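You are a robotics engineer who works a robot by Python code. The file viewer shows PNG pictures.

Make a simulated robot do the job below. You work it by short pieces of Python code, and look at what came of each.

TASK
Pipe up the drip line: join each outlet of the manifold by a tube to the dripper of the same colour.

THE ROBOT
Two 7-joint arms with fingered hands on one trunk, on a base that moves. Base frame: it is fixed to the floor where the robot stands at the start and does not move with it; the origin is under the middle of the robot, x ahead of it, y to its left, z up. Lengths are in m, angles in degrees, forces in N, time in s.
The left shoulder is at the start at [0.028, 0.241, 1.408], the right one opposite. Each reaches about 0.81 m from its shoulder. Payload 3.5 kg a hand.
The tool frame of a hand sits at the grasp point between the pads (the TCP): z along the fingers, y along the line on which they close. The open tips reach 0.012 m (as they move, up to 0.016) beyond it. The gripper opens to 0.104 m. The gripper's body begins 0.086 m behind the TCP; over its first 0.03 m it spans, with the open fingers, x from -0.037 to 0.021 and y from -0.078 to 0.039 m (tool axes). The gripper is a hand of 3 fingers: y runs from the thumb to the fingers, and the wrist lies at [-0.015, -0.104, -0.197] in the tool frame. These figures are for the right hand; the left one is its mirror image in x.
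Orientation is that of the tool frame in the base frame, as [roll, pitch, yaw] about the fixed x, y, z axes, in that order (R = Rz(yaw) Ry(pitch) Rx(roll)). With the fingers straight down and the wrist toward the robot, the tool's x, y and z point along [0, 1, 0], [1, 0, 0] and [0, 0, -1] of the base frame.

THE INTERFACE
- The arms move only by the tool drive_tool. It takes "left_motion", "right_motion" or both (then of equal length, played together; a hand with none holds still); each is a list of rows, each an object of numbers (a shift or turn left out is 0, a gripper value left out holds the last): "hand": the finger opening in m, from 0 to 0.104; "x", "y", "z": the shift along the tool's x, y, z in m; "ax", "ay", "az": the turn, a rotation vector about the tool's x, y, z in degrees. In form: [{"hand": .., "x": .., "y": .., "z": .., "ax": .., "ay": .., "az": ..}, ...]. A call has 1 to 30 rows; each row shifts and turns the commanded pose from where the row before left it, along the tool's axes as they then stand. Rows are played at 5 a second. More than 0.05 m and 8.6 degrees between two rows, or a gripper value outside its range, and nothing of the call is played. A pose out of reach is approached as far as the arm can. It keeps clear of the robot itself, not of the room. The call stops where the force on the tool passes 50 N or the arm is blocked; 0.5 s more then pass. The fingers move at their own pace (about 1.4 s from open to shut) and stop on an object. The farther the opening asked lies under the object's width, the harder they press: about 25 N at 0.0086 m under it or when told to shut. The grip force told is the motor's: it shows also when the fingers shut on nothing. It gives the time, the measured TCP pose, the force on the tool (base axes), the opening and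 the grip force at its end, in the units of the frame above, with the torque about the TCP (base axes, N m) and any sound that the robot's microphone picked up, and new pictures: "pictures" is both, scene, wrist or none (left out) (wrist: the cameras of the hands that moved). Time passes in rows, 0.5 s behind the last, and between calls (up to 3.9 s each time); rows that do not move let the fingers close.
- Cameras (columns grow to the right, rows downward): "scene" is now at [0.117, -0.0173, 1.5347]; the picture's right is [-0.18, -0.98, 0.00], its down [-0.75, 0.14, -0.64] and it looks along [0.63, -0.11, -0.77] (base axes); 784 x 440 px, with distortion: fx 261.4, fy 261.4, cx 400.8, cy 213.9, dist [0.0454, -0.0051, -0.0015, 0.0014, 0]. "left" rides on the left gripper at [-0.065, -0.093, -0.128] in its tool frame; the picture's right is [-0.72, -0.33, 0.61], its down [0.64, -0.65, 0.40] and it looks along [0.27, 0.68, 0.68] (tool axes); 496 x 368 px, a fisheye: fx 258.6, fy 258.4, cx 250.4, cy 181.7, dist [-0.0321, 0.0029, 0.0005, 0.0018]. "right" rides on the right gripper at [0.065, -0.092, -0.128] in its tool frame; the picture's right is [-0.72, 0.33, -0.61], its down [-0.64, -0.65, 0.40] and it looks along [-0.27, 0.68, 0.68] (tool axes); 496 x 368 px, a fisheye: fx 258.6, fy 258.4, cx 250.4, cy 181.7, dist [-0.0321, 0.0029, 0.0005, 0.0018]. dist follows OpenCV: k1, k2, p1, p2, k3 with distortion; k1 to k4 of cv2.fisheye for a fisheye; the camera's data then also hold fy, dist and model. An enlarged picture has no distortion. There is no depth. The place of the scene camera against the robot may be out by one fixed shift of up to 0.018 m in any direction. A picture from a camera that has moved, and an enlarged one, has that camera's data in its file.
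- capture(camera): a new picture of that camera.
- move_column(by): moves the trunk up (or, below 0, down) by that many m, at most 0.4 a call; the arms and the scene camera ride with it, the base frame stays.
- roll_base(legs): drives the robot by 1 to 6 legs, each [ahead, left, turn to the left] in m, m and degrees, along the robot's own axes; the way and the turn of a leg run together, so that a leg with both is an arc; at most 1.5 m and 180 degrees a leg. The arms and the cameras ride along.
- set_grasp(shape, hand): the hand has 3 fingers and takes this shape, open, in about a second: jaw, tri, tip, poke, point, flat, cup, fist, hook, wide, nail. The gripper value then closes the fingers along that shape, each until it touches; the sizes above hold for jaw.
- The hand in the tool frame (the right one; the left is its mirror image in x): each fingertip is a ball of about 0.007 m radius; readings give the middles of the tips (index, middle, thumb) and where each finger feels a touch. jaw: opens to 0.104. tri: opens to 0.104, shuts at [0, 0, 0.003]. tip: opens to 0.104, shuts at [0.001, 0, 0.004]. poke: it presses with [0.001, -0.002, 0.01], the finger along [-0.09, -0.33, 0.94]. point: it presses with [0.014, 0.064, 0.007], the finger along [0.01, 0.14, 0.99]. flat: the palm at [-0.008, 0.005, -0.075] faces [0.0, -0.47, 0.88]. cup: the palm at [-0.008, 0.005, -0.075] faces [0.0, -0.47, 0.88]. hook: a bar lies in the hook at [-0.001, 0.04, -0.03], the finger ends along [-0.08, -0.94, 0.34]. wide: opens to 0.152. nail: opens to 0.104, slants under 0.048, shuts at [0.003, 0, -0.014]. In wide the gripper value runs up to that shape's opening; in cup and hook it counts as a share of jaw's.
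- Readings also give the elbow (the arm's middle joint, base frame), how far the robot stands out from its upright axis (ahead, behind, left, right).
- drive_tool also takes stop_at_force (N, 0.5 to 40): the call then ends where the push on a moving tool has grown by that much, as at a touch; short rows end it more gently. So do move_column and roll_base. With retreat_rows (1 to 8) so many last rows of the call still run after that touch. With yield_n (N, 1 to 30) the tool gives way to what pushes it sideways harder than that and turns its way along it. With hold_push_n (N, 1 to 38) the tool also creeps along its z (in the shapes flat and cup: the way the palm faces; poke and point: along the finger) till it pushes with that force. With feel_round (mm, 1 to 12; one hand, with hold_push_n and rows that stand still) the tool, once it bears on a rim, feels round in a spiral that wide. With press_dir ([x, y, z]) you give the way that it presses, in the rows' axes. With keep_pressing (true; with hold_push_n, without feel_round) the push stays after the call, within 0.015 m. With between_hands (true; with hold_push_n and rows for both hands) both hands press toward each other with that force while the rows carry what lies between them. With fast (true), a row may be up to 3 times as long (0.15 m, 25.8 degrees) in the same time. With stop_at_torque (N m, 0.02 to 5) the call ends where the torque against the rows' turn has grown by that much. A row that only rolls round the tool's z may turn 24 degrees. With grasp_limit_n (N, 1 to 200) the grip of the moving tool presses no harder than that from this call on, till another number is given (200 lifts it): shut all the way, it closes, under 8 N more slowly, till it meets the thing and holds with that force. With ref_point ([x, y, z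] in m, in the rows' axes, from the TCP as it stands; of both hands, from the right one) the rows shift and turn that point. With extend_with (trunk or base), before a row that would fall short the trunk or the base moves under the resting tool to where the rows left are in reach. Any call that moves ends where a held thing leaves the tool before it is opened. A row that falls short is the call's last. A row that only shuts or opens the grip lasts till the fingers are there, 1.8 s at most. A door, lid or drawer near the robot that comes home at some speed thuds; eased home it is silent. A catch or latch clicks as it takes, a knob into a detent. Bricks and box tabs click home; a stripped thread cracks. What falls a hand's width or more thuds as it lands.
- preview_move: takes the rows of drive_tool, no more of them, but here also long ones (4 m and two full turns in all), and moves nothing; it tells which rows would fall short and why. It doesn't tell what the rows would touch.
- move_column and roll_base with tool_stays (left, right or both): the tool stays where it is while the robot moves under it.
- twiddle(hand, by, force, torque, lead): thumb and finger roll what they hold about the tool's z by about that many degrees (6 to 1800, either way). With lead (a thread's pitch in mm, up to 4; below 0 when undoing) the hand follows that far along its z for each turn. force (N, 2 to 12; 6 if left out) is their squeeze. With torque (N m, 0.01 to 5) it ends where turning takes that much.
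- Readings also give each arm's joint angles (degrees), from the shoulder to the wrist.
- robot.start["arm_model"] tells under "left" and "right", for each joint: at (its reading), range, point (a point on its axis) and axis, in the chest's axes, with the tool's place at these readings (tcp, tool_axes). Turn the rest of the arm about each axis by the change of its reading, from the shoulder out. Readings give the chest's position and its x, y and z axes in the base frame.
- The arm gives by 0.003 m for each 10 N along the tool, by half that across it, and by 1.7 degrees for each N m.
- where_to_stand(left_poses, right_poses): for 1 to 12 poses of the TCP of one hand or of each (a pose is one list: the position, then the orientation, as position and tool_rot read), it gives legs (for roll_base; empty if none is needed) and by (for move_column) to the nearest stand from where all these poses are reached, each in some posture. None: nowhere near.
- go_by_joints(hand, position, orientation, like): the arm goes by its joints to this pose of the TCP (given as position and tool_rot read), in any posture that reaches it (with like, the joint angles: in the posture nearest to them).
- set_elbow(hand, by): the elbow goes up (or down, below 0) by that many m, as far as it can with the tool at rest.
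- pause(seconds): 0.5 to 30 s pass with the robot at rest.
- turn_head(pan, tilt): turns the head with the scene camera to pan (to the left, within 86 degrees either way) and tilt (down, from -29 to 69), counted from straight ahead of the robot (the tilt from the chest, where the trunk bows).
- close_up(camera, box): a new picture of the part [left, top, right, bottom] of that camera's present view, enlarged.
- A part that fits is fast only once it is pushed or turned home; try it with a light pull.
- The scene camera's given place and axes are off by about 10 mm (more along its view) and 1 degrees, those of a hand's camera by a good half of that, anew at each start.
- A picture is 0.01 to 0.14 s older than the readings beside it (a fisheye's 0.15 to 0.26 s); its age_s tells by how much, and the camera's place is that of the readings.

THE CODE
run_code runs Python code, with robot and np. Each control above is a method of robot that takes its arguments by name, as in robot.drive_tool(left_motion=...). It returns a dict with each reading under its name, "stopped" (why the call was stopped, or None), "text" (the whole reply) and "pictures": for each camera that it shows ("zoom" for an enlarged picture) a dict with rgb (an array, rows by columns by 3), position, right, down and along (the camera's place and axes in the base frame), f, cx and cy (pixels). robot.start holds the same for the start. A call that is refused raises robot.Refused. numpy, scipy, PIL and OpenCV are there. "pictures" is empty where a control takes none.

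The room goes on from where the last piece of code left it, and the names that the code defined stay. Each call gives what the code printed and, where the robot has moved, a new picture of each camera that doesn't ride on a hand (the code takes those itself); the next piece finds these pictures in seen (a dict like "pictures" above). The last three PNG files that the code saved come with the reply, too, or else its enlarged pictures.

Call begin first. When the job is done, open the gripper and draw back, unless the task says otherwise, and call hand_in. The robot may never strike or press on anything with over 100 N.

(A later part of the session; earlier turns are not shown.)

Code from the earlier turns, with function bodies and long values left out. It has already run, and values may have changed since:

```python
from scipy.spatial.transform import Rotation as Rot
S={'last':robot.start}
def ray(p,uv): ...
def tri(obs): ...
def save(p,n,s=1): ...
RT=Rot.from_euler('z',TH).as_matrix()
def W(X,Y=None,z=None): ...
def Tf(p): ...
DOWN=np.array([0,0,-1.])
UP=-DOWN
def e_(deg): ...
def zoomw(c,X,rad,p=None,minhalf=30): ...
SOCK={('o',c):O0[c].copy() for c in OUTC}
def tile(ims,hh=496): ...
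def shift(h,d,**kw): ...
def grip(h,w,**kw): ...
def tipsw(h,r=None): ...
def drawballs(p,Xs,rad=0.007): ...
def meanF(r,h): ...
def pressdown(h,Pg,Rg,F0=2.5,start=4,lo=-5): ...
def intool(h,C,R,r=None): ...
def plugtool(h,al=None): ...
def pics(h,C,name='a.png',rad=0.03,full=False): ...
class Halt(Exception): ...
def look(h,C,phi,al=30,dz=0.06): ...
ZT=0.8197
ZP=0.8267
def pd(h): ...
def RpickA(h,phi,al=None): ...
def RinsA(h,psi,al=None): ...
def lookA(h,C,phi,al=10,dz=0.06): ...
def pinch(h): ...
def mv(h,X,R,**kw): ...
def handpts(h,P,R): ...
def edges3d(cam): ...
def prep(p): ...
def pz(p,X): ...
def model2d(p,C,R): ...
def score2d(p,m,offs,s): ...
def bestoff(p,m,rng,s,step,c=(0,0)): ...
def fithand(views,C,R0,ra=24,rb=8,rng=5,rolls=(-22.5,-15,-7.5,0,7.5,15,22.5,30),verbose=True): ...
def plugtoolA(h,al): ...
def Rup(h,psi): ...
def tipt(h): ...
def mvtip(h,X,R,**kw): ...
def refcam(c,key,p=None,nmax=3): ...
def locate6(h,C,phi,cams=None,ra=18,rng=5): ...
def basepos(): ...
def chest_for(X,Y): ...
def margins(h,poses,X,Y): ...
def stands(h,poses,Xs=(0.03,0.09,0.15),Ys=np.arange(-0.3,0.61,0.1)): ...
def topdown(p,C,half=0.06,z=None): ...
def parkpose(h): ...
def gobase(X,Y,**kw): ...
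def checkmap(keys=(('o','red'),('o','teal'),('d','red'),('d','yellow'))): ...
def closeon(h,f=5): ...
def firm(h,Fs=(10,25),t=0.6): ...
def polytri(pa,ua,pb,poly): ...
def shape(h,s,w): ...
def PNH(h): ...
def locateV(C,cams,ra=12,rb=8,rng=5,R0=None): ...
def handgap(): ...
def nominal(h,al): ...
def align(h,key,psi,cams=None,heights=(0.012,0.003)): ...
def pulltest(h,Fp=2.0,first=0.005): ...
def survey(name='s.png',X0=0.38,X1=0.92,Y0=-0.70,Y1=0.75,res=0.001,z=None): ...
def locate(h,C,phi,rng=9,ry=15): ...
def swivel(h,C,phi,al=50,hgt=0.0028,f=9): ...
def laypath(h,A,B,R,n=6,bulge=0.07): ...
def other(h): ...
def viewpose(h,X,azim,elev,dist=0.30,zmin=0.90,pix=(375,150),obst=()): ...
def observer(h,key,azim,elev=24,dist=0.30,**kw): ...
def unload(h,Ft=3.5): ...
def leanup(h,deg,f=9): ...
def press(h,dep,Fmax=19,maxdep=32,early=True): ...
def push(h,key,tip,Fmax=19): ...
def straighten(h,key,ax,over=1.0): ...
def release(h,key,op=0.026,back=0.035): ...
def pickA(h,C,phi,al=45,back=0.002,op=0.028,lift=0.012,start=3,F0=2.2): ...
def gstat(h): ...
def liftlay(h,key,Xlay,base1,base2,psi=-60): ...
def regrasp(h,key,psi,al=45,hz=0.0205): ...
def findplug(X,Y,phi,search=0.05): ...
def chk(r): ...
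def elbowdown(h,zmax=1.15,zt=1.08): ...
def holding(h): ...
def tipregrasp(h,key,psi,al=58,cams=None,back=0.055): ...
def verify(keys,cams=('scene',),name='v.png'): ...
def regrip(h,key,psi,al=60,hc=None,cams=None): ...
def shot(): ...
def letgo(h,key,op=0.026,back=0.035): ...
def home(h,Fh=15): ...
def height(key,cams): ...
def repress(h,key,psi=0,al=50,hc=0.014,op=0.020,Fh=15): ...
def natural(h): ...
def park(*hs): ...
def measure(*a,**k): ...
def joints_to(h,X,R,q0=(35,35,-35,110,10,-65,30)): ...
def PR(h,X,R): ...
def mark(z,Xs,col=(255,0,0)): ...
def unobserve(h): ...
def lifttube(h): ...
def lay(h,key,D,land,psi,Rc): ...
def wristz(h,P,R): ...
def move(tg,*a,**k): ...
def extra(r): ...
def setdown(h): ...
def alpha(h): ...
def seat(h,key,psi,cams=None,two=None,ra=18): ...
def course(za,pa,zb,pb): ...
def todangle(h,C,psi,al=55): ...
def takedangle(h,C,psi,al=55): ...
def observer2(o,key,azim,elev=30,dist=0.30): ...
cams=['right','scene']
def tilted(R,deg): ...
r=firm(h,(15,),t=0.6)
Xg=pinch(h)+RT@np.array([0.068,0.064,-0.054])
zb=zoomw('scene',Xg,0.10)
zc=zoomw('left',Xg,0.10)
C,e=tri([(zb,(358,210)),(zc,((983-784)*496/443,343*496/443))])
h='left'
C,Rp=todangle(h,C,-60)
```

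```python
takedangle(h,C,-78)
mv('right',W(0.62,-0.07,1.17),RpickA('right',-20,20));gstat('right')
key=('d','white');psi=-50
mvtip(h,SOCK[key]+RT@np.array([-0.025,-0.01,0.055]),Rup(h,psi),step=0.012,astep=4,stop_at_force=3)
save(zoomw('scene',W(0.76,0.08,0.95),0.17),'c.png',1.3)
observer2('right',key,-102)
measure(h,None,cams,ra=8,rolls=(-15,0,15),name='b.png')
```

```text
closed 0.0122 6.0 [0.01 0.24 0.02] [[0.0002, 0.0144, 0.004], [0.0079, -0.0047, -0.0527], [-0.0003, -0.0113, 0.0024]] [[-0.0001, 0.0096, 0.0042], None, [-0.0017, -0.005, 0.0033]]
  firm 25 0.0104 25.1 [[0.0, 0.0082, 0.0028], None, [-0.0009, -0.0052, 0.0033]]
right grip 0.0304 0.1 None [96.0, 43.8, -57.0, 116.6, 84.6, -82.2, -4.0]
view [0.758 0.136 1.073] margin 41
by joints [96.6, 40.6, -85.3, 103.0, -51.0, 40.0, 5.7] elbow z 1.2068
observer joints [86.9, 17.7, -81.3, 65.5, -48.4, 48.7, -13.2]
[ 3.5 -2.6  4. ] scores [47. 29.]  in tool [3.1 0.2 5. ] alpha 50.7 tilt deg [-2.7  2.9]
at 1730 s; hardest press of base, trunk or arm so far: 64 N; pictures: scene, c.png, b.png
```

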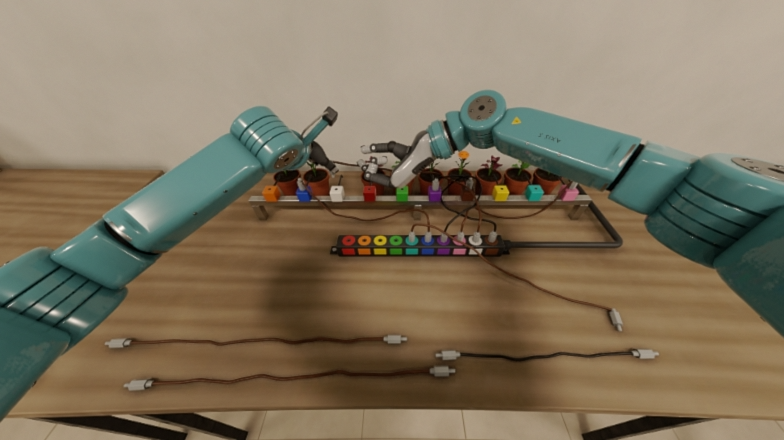

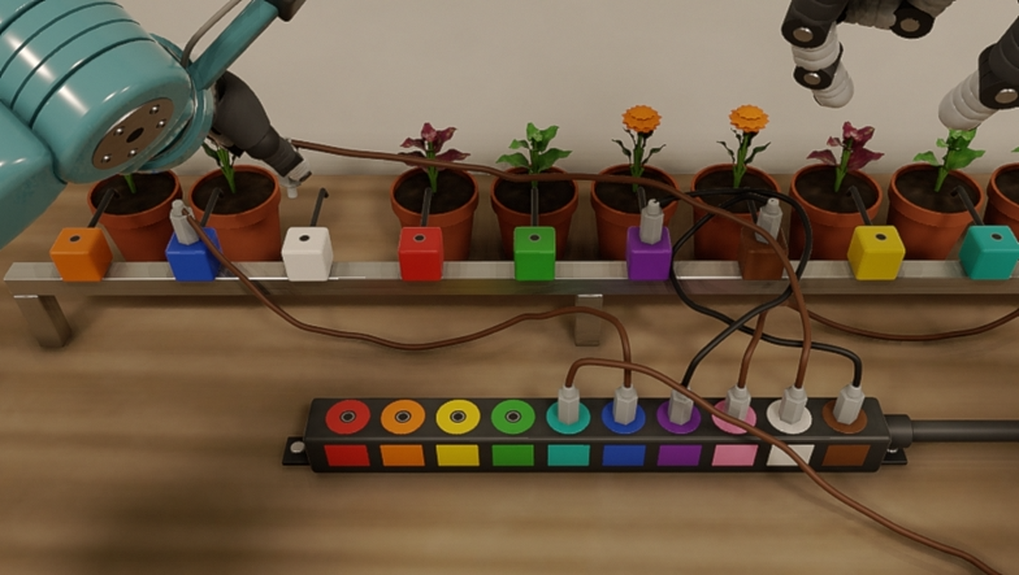

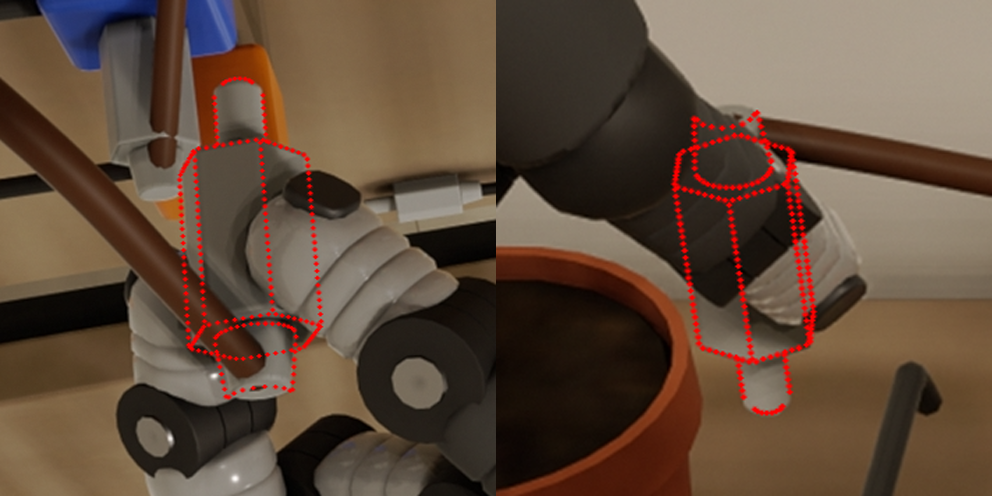

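```python
seat(h,key,psi,cams=cams,ra=6)
height(key,['scene','right']);verify([key,('d','blue'),('o','white'),('o','blue')],cams=('scene',))
za=zoomw('right',W(0.82,0.1,0.95),0.15)
chk(shift('right',RT@np.array([-0.12,-0.08,0.07]),quiet=True,stop_at_force=4))
joints_to('right',parkpose('right')[0]+UP*0.03,parkpose('right')[1],q0=[0,65,30,125,70,-78,55])
mv('left',W(0.68,0.30,1.08),RinsA('left',-70,55))
Xc=W(0.79,0.06,0.94);za=zoomw('left',Xc,0.16);zb=zoomw('scene',Xc,0.14);save(za,'a.png',1.5);save(zb,'b.png',1.5)
```

```text
[-0.3 -0.3 -0.9] scores [43. 23.]  in tool [ 2.3 -0.6  4.8] alpha 50.8 tilt deg [-0.5 -0.3] tip-socket mm [ 2.1  1.8 30.3]
[ 0.4  0.2 -0.6] scores [51. 24.]  in tool [2.1 1.7 4.7] alpha 50.6 tilt deg [0.  0.2] tip-socket mm [ 2.4  1.9 10.5]
[-0.3  0.   0.3] scores [47. 17.]  in tool [2.1 0.1 4.7] alpha 50.8 tilt deg [ 0.1 -0.1] tip-socket mm [ 0.3 -0.6  3.9]
-2:0.1(-0,0) 0:-0.1(0,0) 2:1.1(-0,-0) 4:1.9(-0,-1) 6:3.6(-1,-1) 8:3.8(0,-0) 10:5.4(-1,-0) 12:7.1(-0,-0) 13:7.9(-0,1) 15:8.8(-0,1) 16:10.2(-1,1) 18:9.1(-0,1) SNAP grip 25.0
home at 17.07
unloaded [0.194  0.9937 3.13  ] [[-0.0027, 0.0082, 0.0032], None, [-0.0023, -0.0059, 0.0031]]
('d', 'white') centre height [('scene', 11.6, True), ('right', 11.9, True)]
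('d', 'white') centre height 12; ('d', 'blue') centre height 11; ('o', 'white') centre height 11; ('o', 'blue') centre height 11; 
by joints [-3.0, 73.5, 35.1, 125.7, 76.5, -77.9, 55.7] elbow z 1.1364
at 1769 s; hardest press of base, trunk or arm so far: 64 N; pictures: scene, v.png, a.png, b.png
```

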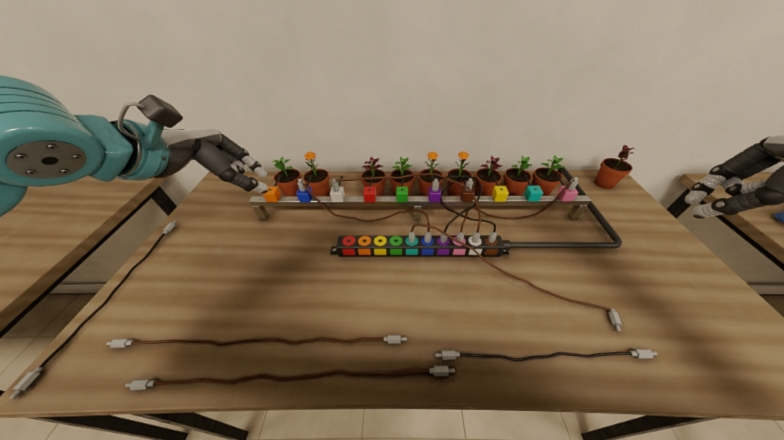

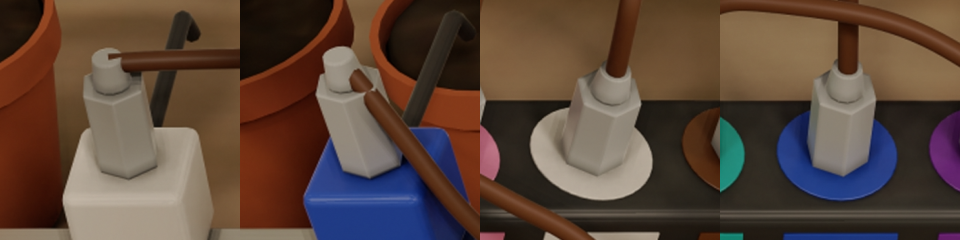

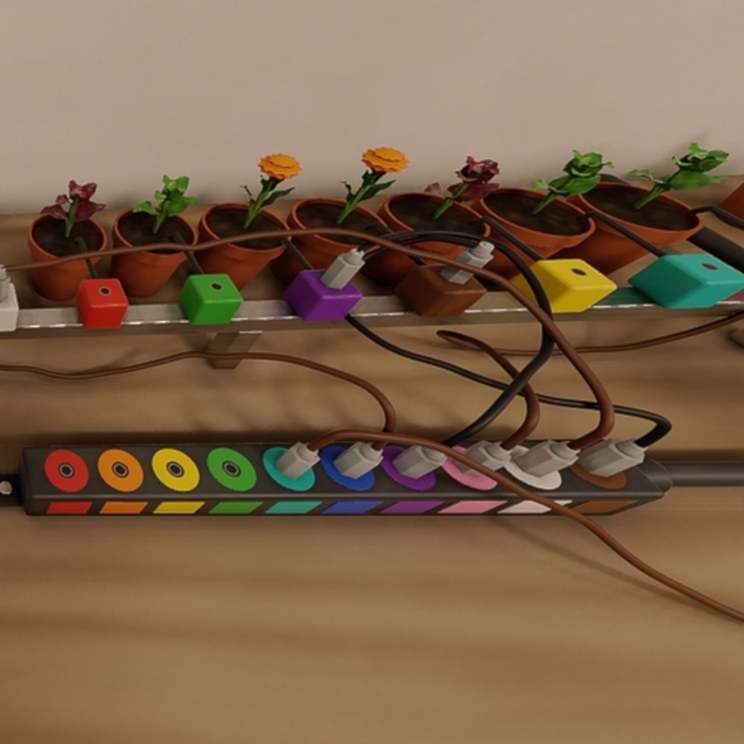

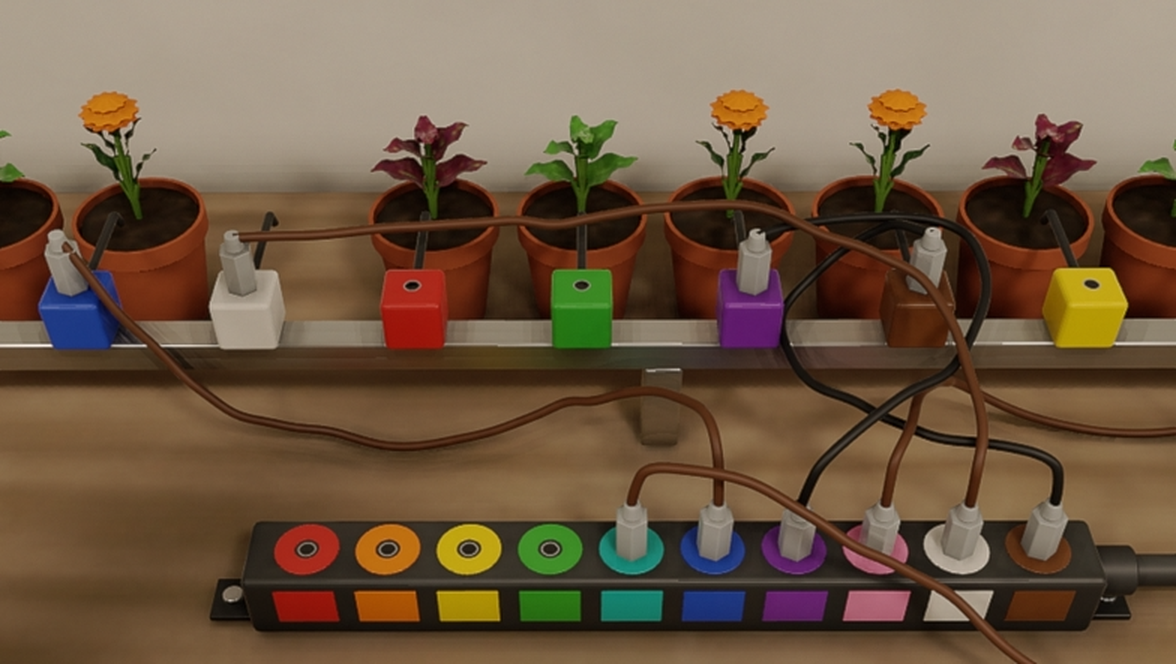

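```python
TP=course(zb,np.array([(320,236),(412,226),(500,219),(582,218),(660,207),(740,203),(830,232),(900,266),(965,345)])/1.5,za,np.array([(5,269),(50,262),(100,252),(150,247),(190,248),(240,240),(290,232),(340,232),(390,245),(440,258),(490,278),(540,315),(580,365),(605,410)])/1.5)
park('left');gobase(0.06,-0.12)
C,phi=findplug(0.55,-0.33,180,search=0.06);save(tile([S['ov'],S['top']],400),'a.png')
```

```text
[0.853 0.19  0.949] s=0.000
[0.66  0.117 1.098] s=0.254
[0.846 0.101 0.963] s=0.485
[0.711 0.064 1.063] s=0.658
[0.763 0.032 1.03 ] s=0.727
[ 0.849 -0.013  0.968] s=0.843
[ 0.924 -0.076  0.895] s=0.965
[ 0.828 -0.089  0.946] s=1.074
[ 0.78  -0.111  0.939] s=1.128
reposed left [-4.9, 70.2, 31.4, 127.5, 71.4, -74.9, 55.9] None
base (array([ 0.055 , -0.1192]), 0.0) None []
plug [ 0.5506 -0.3527] az 164.8 quality 0.57
at 1775 s; hardest press of base, trunk or arm so far: 64 N; pictures: scene, a.png
```

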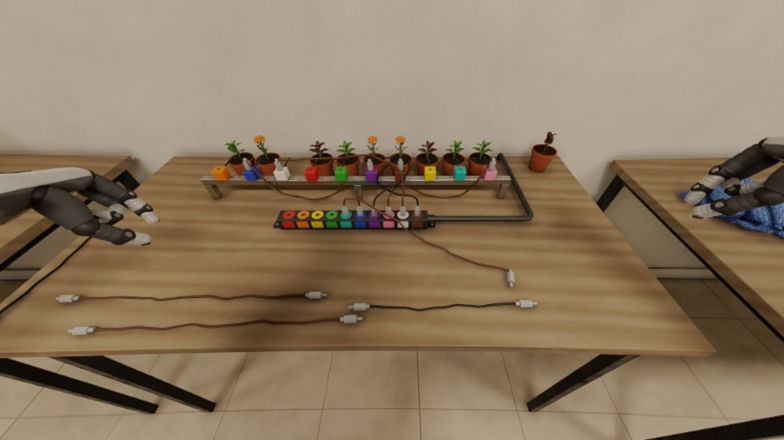

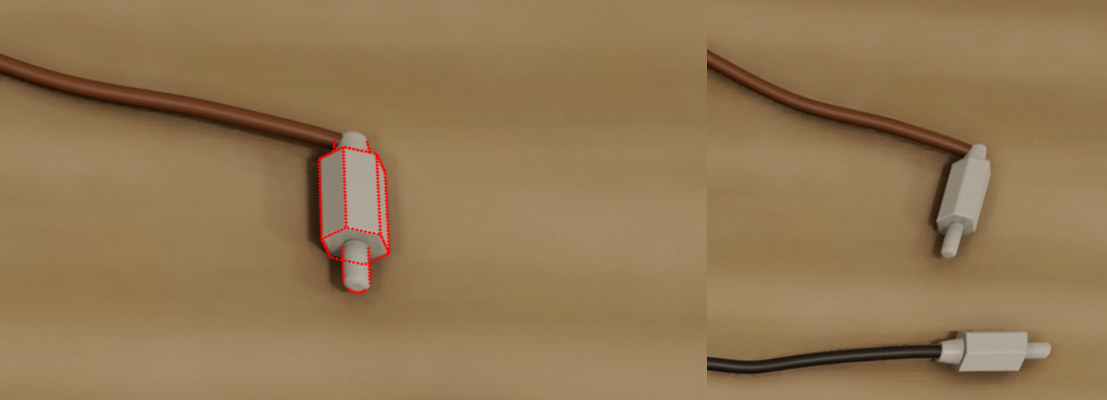

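```python
def nudge(h,C,phi,phi1,Rn,r=0.035):
    J=C-e_(phi)*0.018;sg=np.sign(phi1-phi);zz=ZT+0.0105
    def pt(a,z): return np.r_[(J+e_(a)*r)[:2],z]
    shape(h,'tip',0.0);a0=phi-sg*38
    joints_to(h,pt(a0,0.98),Rn);mv(h,pt(a0,zz+0.02),Rn,step=0.025);mv(h,pt(a0,zz),Rn,step=0.005,stop_at_force=2.5)
    for a in np.linspace(a0,phi1-sg*20,7)[1:]: mv(h,pt(a,zz),Rn,step=0.005,stop_at_force=3)
    mv(h,pt(phi1-sg*28,zz+0.002),Rn,step=0.005);mv(h,pt(phi1-sg*28,zz+0.06),Rn,step=0.02)
    return J+e_(phi1)*0.018
h='right';C1=nudge(h,C,phi,265,RpickA(h,-90,0))
shape(h,'nail',0.028);mv(h,C1+UP*0.10+e_(-90)*0.06,RpickA(h,-90,5))
save(zoomw('scene',C1,0.06),'b.png')
C,phi=findplug(*Tf(C1)[:2],-95,search=0.04);save(tile([S['ov'],S['top']],400),'a.png')
```

```text
by joints [66.8, 52.6, -60.9, 124.0, 44.2, -86.4, 62.5] elbow z 1.1227
t=1789.8 stopped=stopped in row 3 (right hand): the force on the tool changed by as much as was asked; the commanded pose now lies on the row's line, as far along as the tool got
 right p=[0.5427, -0.6706, 0.8327] rot=[-180.0, -0.2, 84.6] F=[-0.1, -0.2, -0.5] T=[-0.02, -0.02, 0.02] w=0.0000 g=8.5 err [-0.8  0.3 -0.5] ["stopped in row 3 (right hand): the force on the tool changed by as much as was asked; the commanded pose now lies on the row's line, as far along as the tool got"]
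Traceback (most recent call last):
  File "code153", line 10, in <module>
    h='right';C1=nudge(h,C,phi,265,RpickA(h,-90,0))
                 ~~~~~^^^^^^^^^^^^^^^^^^^^^^^^^^^^^
  File "code153", line 7, in nudge
    for a in np.linspace(a0,phi1-sg*20,7)[1:]: mv(h,pt(a,zz),Rn,step=0.005,stop_at_force=3)
                                               ~~^^^^^^^^^^^^^^^^^^^^^^^^^^^^^^^^^^^^^^^^^^
  File "code32", line 5, in mv
    kw.setdefault('quiet',True);return chk(move({h:(np.array(X)-R@PNH(h),R)},**kw))
                                       ~~~^^^^^^^^^^^^^^^^^^^^^^^^^^^^^^^^^^^^^^^^^
  File "code77", line 3, in chk
    if r['stopped']: raise Halt(r['stopped'])
                     ^^^^^^^^^^^^^^^^^^^^^^^^
Halt: stopped in row 3 (right hand): the force on the tool changed by as much as was asked; the commanded pose now lies on the row's line, as far along as the tool got
at 1790 s; hardest press of base, trunk or arm so far: 64 N; pictures: scene
```

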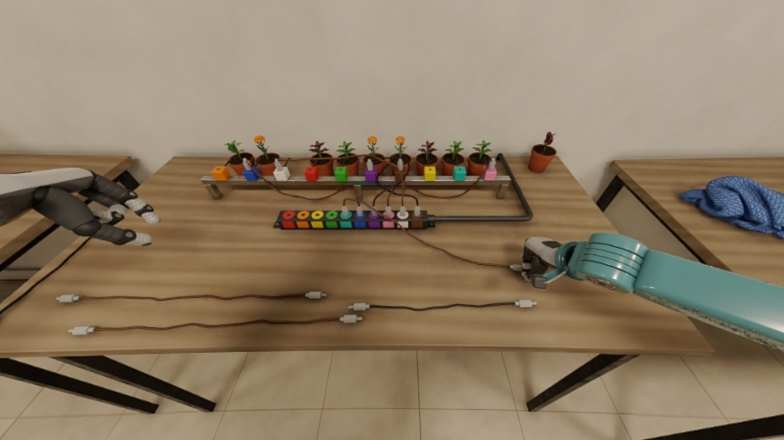

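```python
print(Tf(pinch(h)))
chk(shift(h,RT@np.array([-0.004,0,0.003]),quiet=True));chk(shift(h,[0,0,0.06],step=0.015,quiet=True))
shape(h,'nail',0.028);mv(h,W(0.57,-0.44,0.95),RpickA(h,-90,5))
save(zoomw('scene',W(0.565,-0.37,ZP),0.06),'b.png')
C,phi=findplug(0.565,-0.372,-100,search=0.04);save(tile([S['ov'],S['top']],400),'a.png')
```

```text
[ 0.5523 -0.389   0.8297]
plug [ 0.577  -0.3798] az -101.2 quality 0.58
at 1798 s; hardest press of base, trunk or arm so far: 64 N; pictures: scene, b.png, a.png
```

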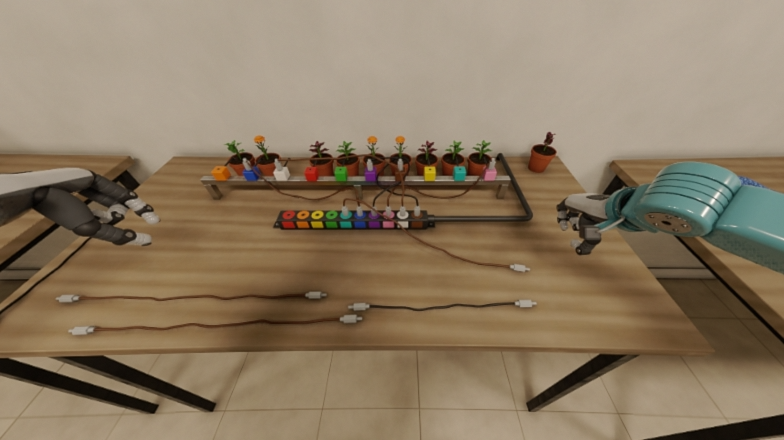

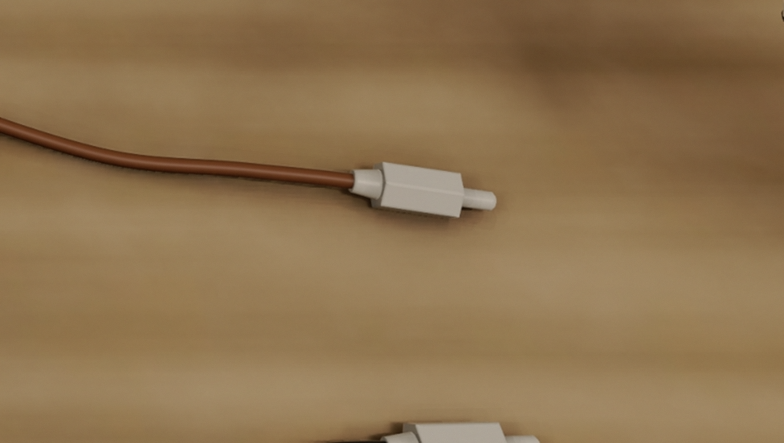

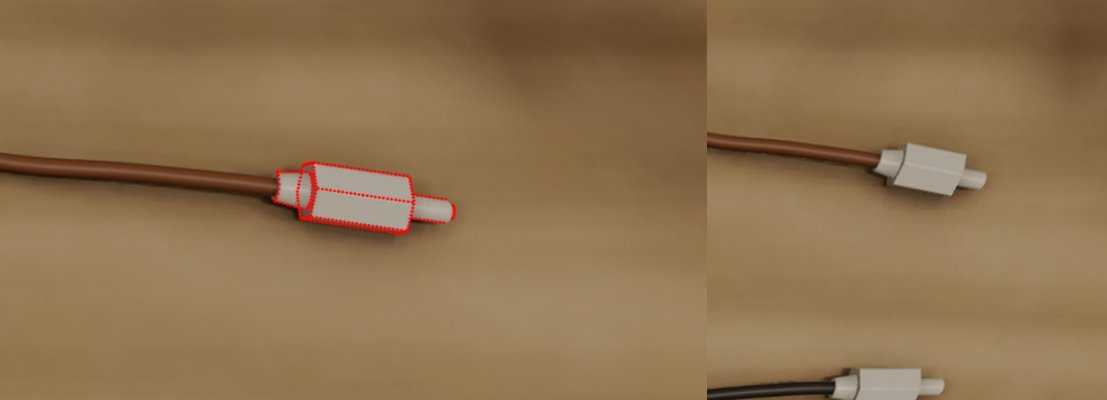

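```python
gobase(0.08,-0.04);key=('d','teal');psi=27
C,phi=lookA(h,C,phi);save(S['ov'],'a.png')
if S['q']<0.35: raise Halt('poor fit')
pickA(h,C,phi,45);gstat(h)
mv(h,W(0.585,-0.35,0.90),RpickA(h,-98,0),step=0.014,astep=5,stop_at_force=4)
mv(h,W(0.62,-0.29,1.0),Rup(h,70),step=0.014,astep=5,stop_at_force=4);gstat(h)
gobase(0.14,0.0,tool_stays=h)
mv(h,W(0.72,-0.25,1.10),Rup(h,50),step=0.014,astep=5,stop_at_force=4);gstat(h)
save(zoomw('scene',W(0.74,-0.12,0.97),0.17),'b.png',1.3)
mvtip(h,SOCK[key]+RT@np.array([-0.02,0.0,0.06]),Rup(h,psi),step=0.014,astep=5,hold=2,stop_at_force=4);gstat(h)
save(zoomw('scene',W(0.74,-0.12,0.97),0.17),'c.png',1.3)
```

```text
base (array([ 0.0822, -0.0398]), 0.09999999999999964) None []
plug [ 0.5757 -0.3805] az -100.5 quality 0.65
pressed at 0.0 [-1.   -0.72  3.89] [[0.0065, 0.0173, -0.007], None, [0.0065, -0.0167, -0.0079]] [1.7 3.4]
closed 0.0133 4.6 [ 0.62 -0.88  5.27] [[0.0037, 0.0134, -0.0142], [-0.0089, -0.0043, -0.0468], [0.0022, -0.0148, -0.0146]] [[0.006, 0.008, -0.0087], None, [0.0053, -0.0089, -0.0114]]
  firm 10 0.0102 4.6 [[0.0028, 0.0074, -0.0133], None, [0.0034, -0.0093, -0.0111]]
  firm 25 0.01 11.3 [[0.0013, 0.006, -0.0106], None, [0.0015, -0.0091, -0.0097]]
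right grip 0.01 11.3 [[0.0013, 0.006, -0.0106], None, [0.0015, -0.0091, -0.0097]] [56.3, 42.5, -80.8, 99.3, 6.7, -99.9, 54.9]
right grip 0.0097 11.1 [[0.0014, 0.0057, -0.0116], None, [0.0011, -0.0093, -0.0091]] [39.3, 70.0, -46.7, 113.8, 47.1, -23.3, 93.4]
base (array([ 0.141 , -0.0035]), 0.0) None ['right_touch: [[0.001, 0.0054, -0.0119], -, [0.0011, -0.0084, -0.009]]']
right grip 0.0096 11.1 [[0.001, 0.0054, -0.0103], None, [-0.0002, -0.0083, -0.0097]] [48.0, 58.0, -35.1, 120.3, 32.8, -59.9, 112.1]
right grip 0.0095 11.2 [[0.0005, 0.0066, -0.0112], None, [0.0006, -0.008, -0.0099]] [48.5, 36.4, -40.4, 95.9, 1.5, -65.9, 125.0]
at 1833 s; hardest press of base, trunk or arm so far: 64 N; pictures: scene, a.png, b.png, c.png
```

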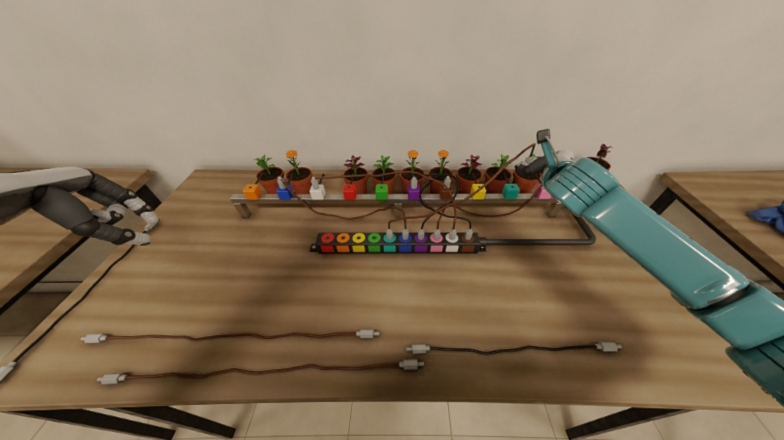

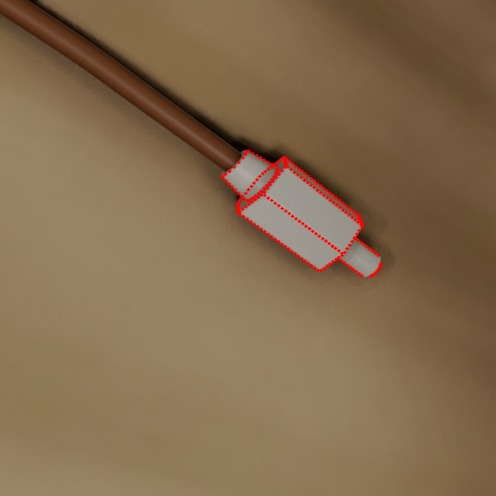

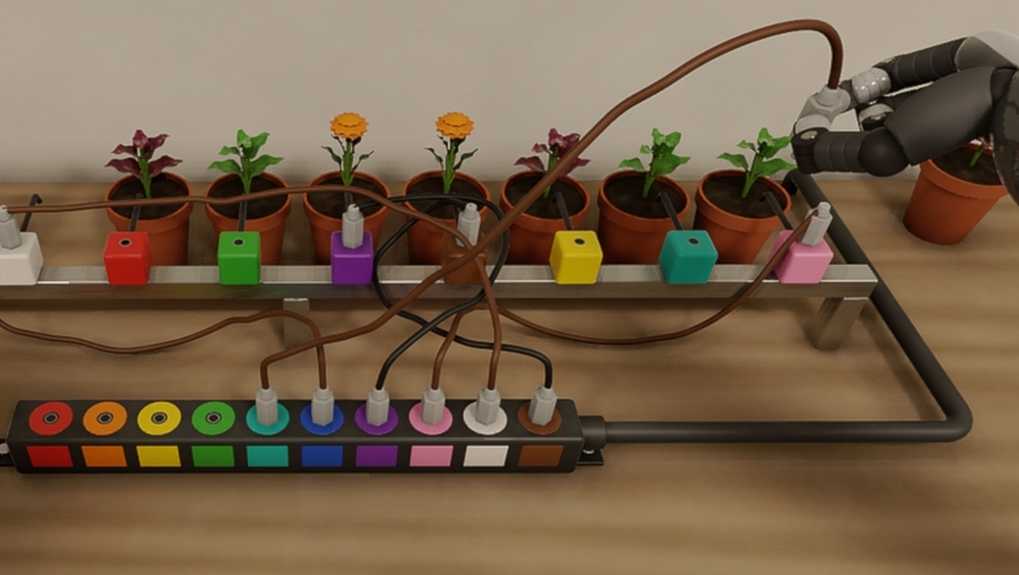

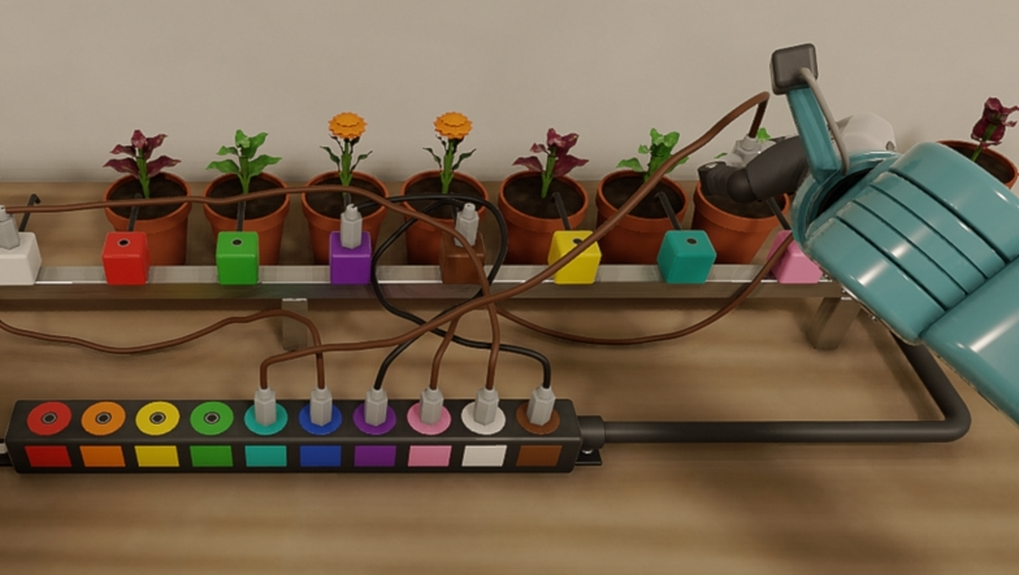

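```python
observer2('left',key,105)
measure(h,key,None,ra=24,rolls=(-15,0,15),name='b.png');gstat(h)
```

```text
view [ 0.711 -0.16   1.021] margin 16
by joints [75.4, 25.6, -67.9, 104.1, 89.2, -51.9, 171.5] elbow z 1.1182
observer joints [73.4, 4.7, -67.0, 62.2, 97.7, -52.5, 141.7]
[ 5.2 -0.7 -5. ] scores [47. 48. 31.]  in tool [  4.   -2.6 -13.8] alpha 38.0 tilt deg [5.3 0.7] tip-socket mm [-19.6  -0.2  61. ]
right grip 0.0093 11.4 [[0.0013, 0.0064, -0.0112], None, [0.0018, -0.0079, -0.0107]] [49.1, 36.9, -41.6, 95.8, 1.9, -65.8, 125.9]
at 1842 s; hardest press of base, trunk or arm so far: 64 N; pictures: scene, b.png
```

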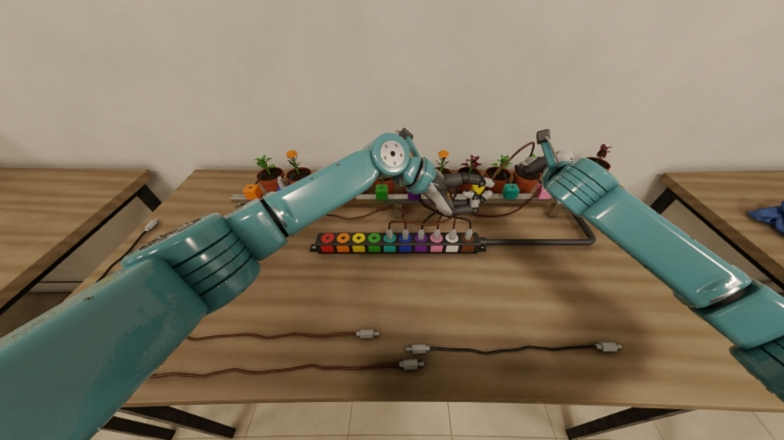

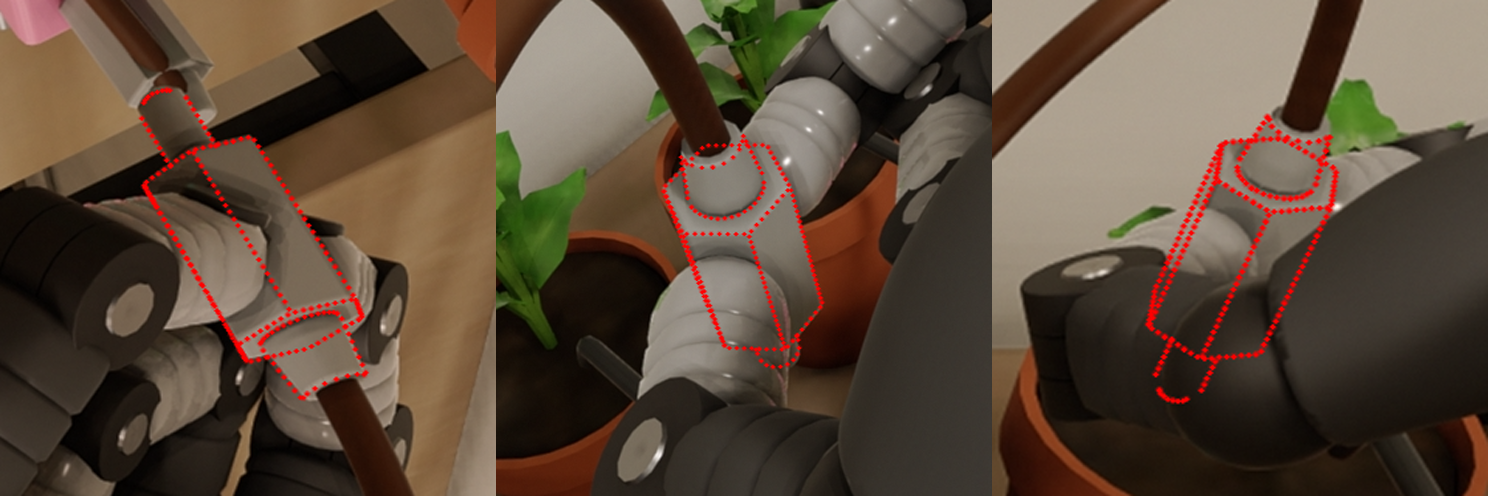

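```python
seat(h,key,psi,cams=None,ra=6)
height(key,['scene','left']);height(('d','pink'),['scene','left','right']);verify([key,('d','pink')],cams=('scene',))
```

```text
[-4.  -2.9  2. ] scores [29. 24. 21.]  in tool [  3.1  -4.5 -13.8] alpha 35.2 tilt deg [-4.2  3. ] tip-socket mm [-0.8  2.8 29.4]
[ 4.2  2.1 -1.3] scores [29. 45. 34.]  in tool [  2.9  -1.9 -13. ] alpha 38.4 tilt deg [ 4.5 -1.6] tip-socket mm [ 3.6 -2.1 13.2]
[ 3.1  3.2 -3.8] scores [37. 54. 31.]  in tool [  2.9  -1.6 -14.2] alpha 40.0 tilt deg [ 3.5 -2.8] tip-socket mm [ 1.7 -2.1  2.4]
-0:0.3(0,-0) 2:2.7(0,-1) 4:6.5(1,-2) grip 25.0
unloaded [-0.1021 -0.2913  2.39  ] [[-0.0002, 0.0062, -0.0095], None, [-0.0002, -0.0078, -0.0092]]
[-0.8 -3.6  8.9] scores [33. 46. 28.]  in tool [  4.8  -2.2 -12.7] alpha 40.4 tilt deg [2.  0.5] tip-socket mm [ 1.9  1.7 -0.7]
Traceback (most recent call last):
  File "code157", line 2, in <module>
    seat(h,key,psi,cams=None,ra=6)
    ~~~~^^^^^^^^^^^^^^^^^^^^^^^^^^
  File "code124", line 16, in seat
    if -(tip-SOCK[key])[2]<0.003: raise Halt('barb not in')
                                  ^^^^^^^^^^^^^^^^^^^^^^^^^
Halt: barb not in
at 1852 s; hardest press of base, trunk or arm so far: 64 N; pictures: scene, a.png
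```

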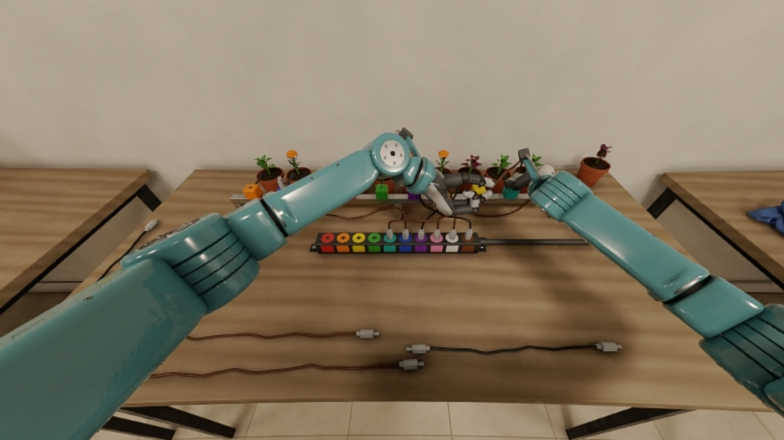

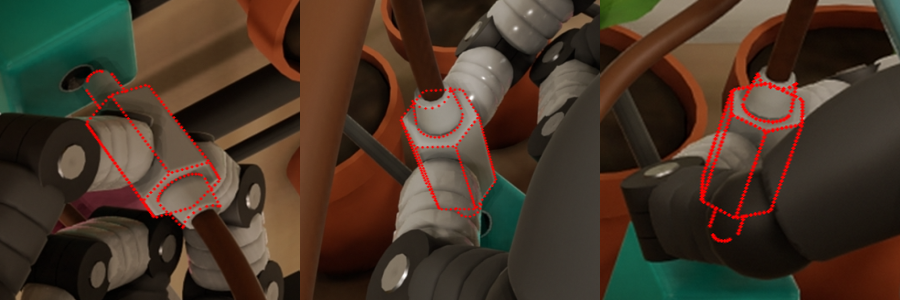

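```python
chk(shift(h,[0,0,0.005],step=0.003,hold=2,quiet=True,k=0))
tip,ax=measure(h,key,None,ra=8,rb=6,rng=4,rolls=(-10,0,10),name='b.png')
vs=[zoomw(c,SOCK[key]+[0,0,0.006],0.022,minhalf=14) for c in ('left','right')]
def bright(im,g=0.6): return (255*(im/255.)**g).astype(np.uint8)
save(np.hstack([bright(mark(v,[SOCK[key],tip])) for v in vs]),'a.png',1.3)
```

```text
[0.9 0.2 1.1] scores [29. 43. 33.]  in tool [  3.1  -2.6 -12.5] alpha 41.1 tilt deg [3.  0.4] tip-socket mm [2.9 0.3 4.1]
at 1853 s; hardest press of base, trunk or arm so far: 64 N; pictures: scene, b.png, a.png
```

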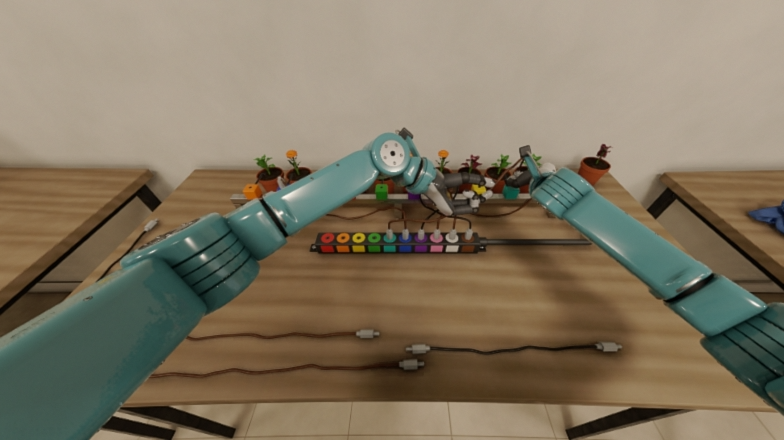

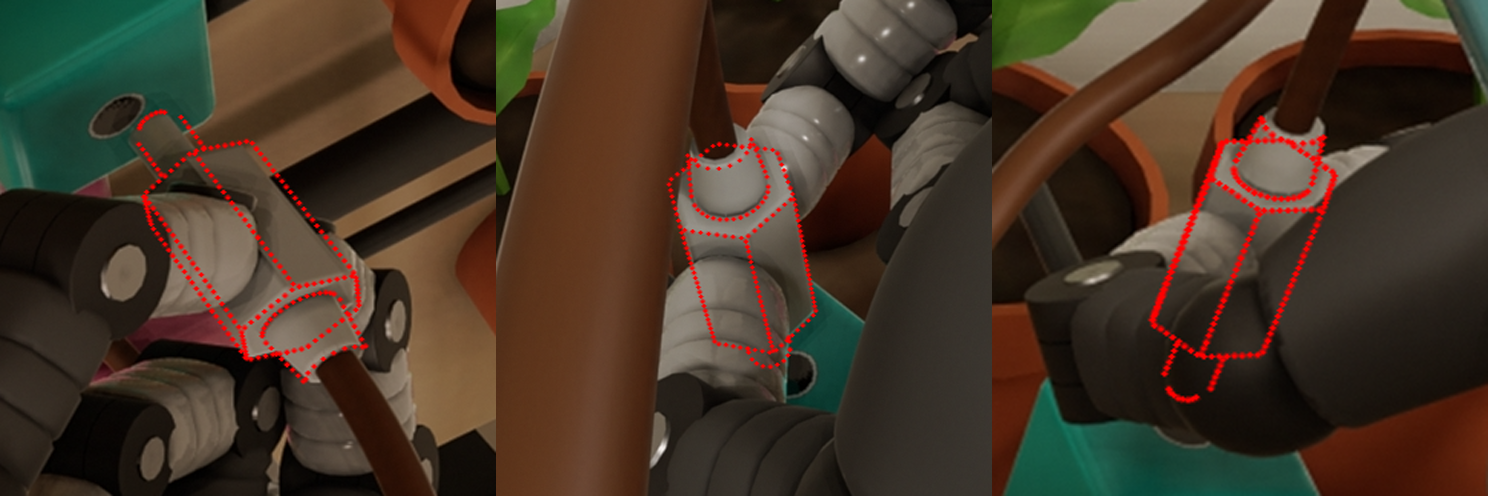

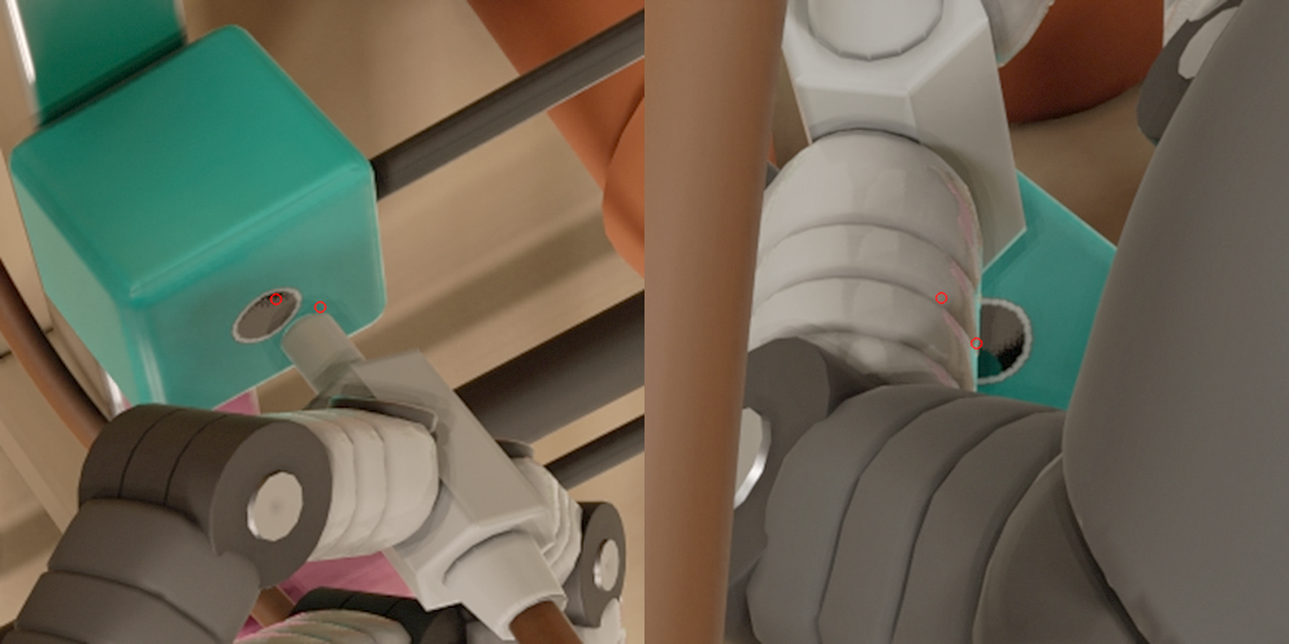

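```python
def camshift(v,uv,X):
    d=ray(v,uv)[0];w=X-v['position'];return w-d*(d@w)
DS={'left':camshift(vs[0],(267/1.3,315/1.3),SOCK[key]),'right':camshift(vs[1],((993-645)/1.3,341/1.3),SOCK[key])};print({k:(v@RT*1000).round(1) for k,v in DS.items()})
def tipref():
    tip,ax=measure(h,None,['left','right'],ra=4,rb=4,rng=3,rolls=(-6,0,6),name='b.png')
    Cr,e=tri([({**z,'position':z['position']+DS[c]},u) for z,u,c in zip(S['vs'],S['uv'],['left','right'])]);tip=Cr+0.024*ax
    print('ref tip',((tip-SOCK[key])@RT*1000).round(1),np.round(np.array(e)*1000,1));return tip,ax
tip,ax=tipref()
P,Rc=S['cmd'][h];tw=P+Rc@tipt(h);Rn=Rot.align_vectors([DOWN],[ax])[0].as_matrix()@Rc
mvtip(h,tw+(SOCK[key]+[0,0,0.003]-tip),Rn,step=0.003,astep=2,hold=2,k=0)
tip,ax=tipref()
vs=[zoomw(c,SOCK[key]+[0,0,0.006],0.022,minhalf=14) for c in ('left','right')];save(np.hstack([bright(v['rgb']) for v in vs]),'a.png',1.3)
```

```text
{'left': array([ 1.6,  0.9, -0.7]), 'right': array([0.7, 1.1, 0.1])}
[-1.  -0.8 -2.5] scores [33. 48.]  in tool [  3.   -2.6 -12.7] alpha 40.6 tilt deg [1.9 1.2]
ref tip [1.9 2.2 5.2] [0.1 0.1]
[ 1.9  1.9 -3.8] scores [37. 42.]  in tool [  3.4  -1.3 -12.5] alpha 41.4 tilt deg [ 2.  -1.4]
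ref tip [ 1.1 -1.1  2.6] [0.1 0.1]
at 1854 s; hardest press of base, trunk or arm so far: 64 N; pictures: scene, b.png, a.png
```

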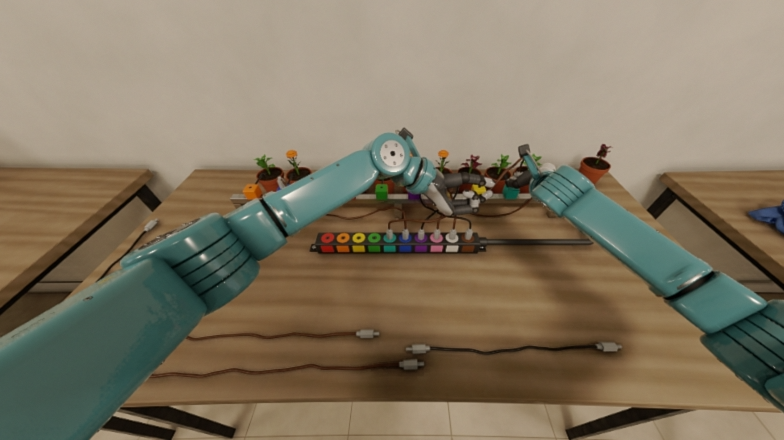

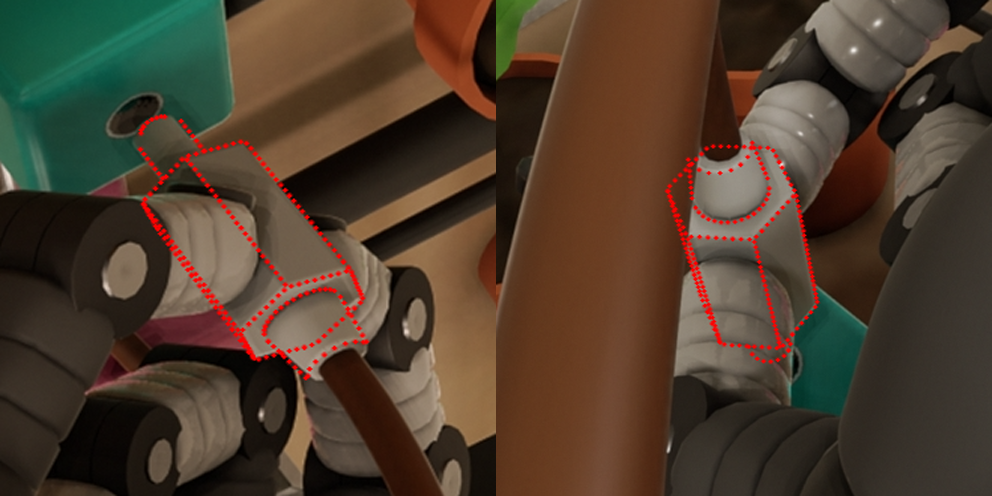

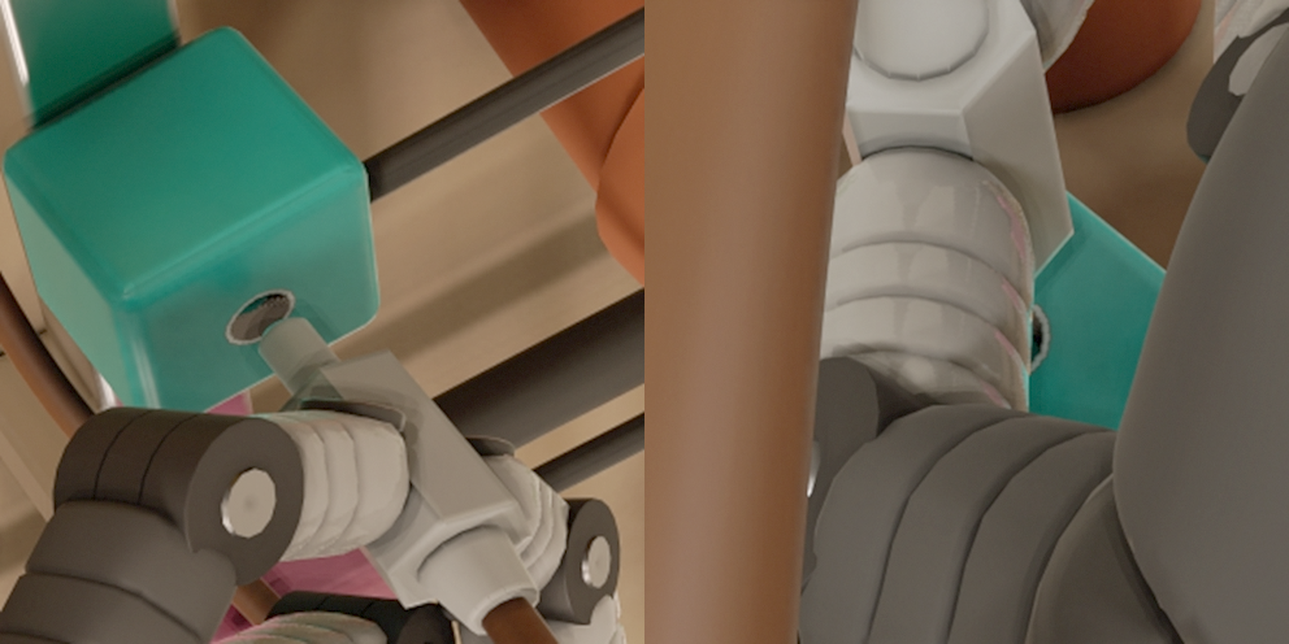

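```python
chk(shift(h,RT@np.array([-0.001,0.0006,0]),hold=2,quiet=True,k=0))
press(h,-2.8,Fmax=6.5,maxdep=11);unload(h,3);tip,ax=tipref()
save(bright(zoomw('left',SOCK[key]+[0,0,0.006],0.022,minhalf=14)['rgb']),'a.png')
```

```text
-1:-0.2(-0,-0) 1:-0.3(-0,-0) 3:0.1(0,-0) 5:2.5(1,-1) 7:2.5(1,-1) 9:4.8(2,-1) 11:6.5(0,-0) grip 25.1
unloaded [ 1.3935 -0.7878  1.53  ] [[-0.0001, 0.0052, -0.01], None, [0.0017, -0.0078, -0.0121]]
[-2.8 -6.5 15.3] scores [28. 25.]  in tool [  2.8   0.7 -13.3] alpha 41.1 tilt deg [-1.6  4.7]
ref tip [-0.5 -0.3 -7.5] [0. 0.]
at 1863 s; hardest press of base, trunk or arm so far: 64 N; pictures: scene, b.png, a.png
```

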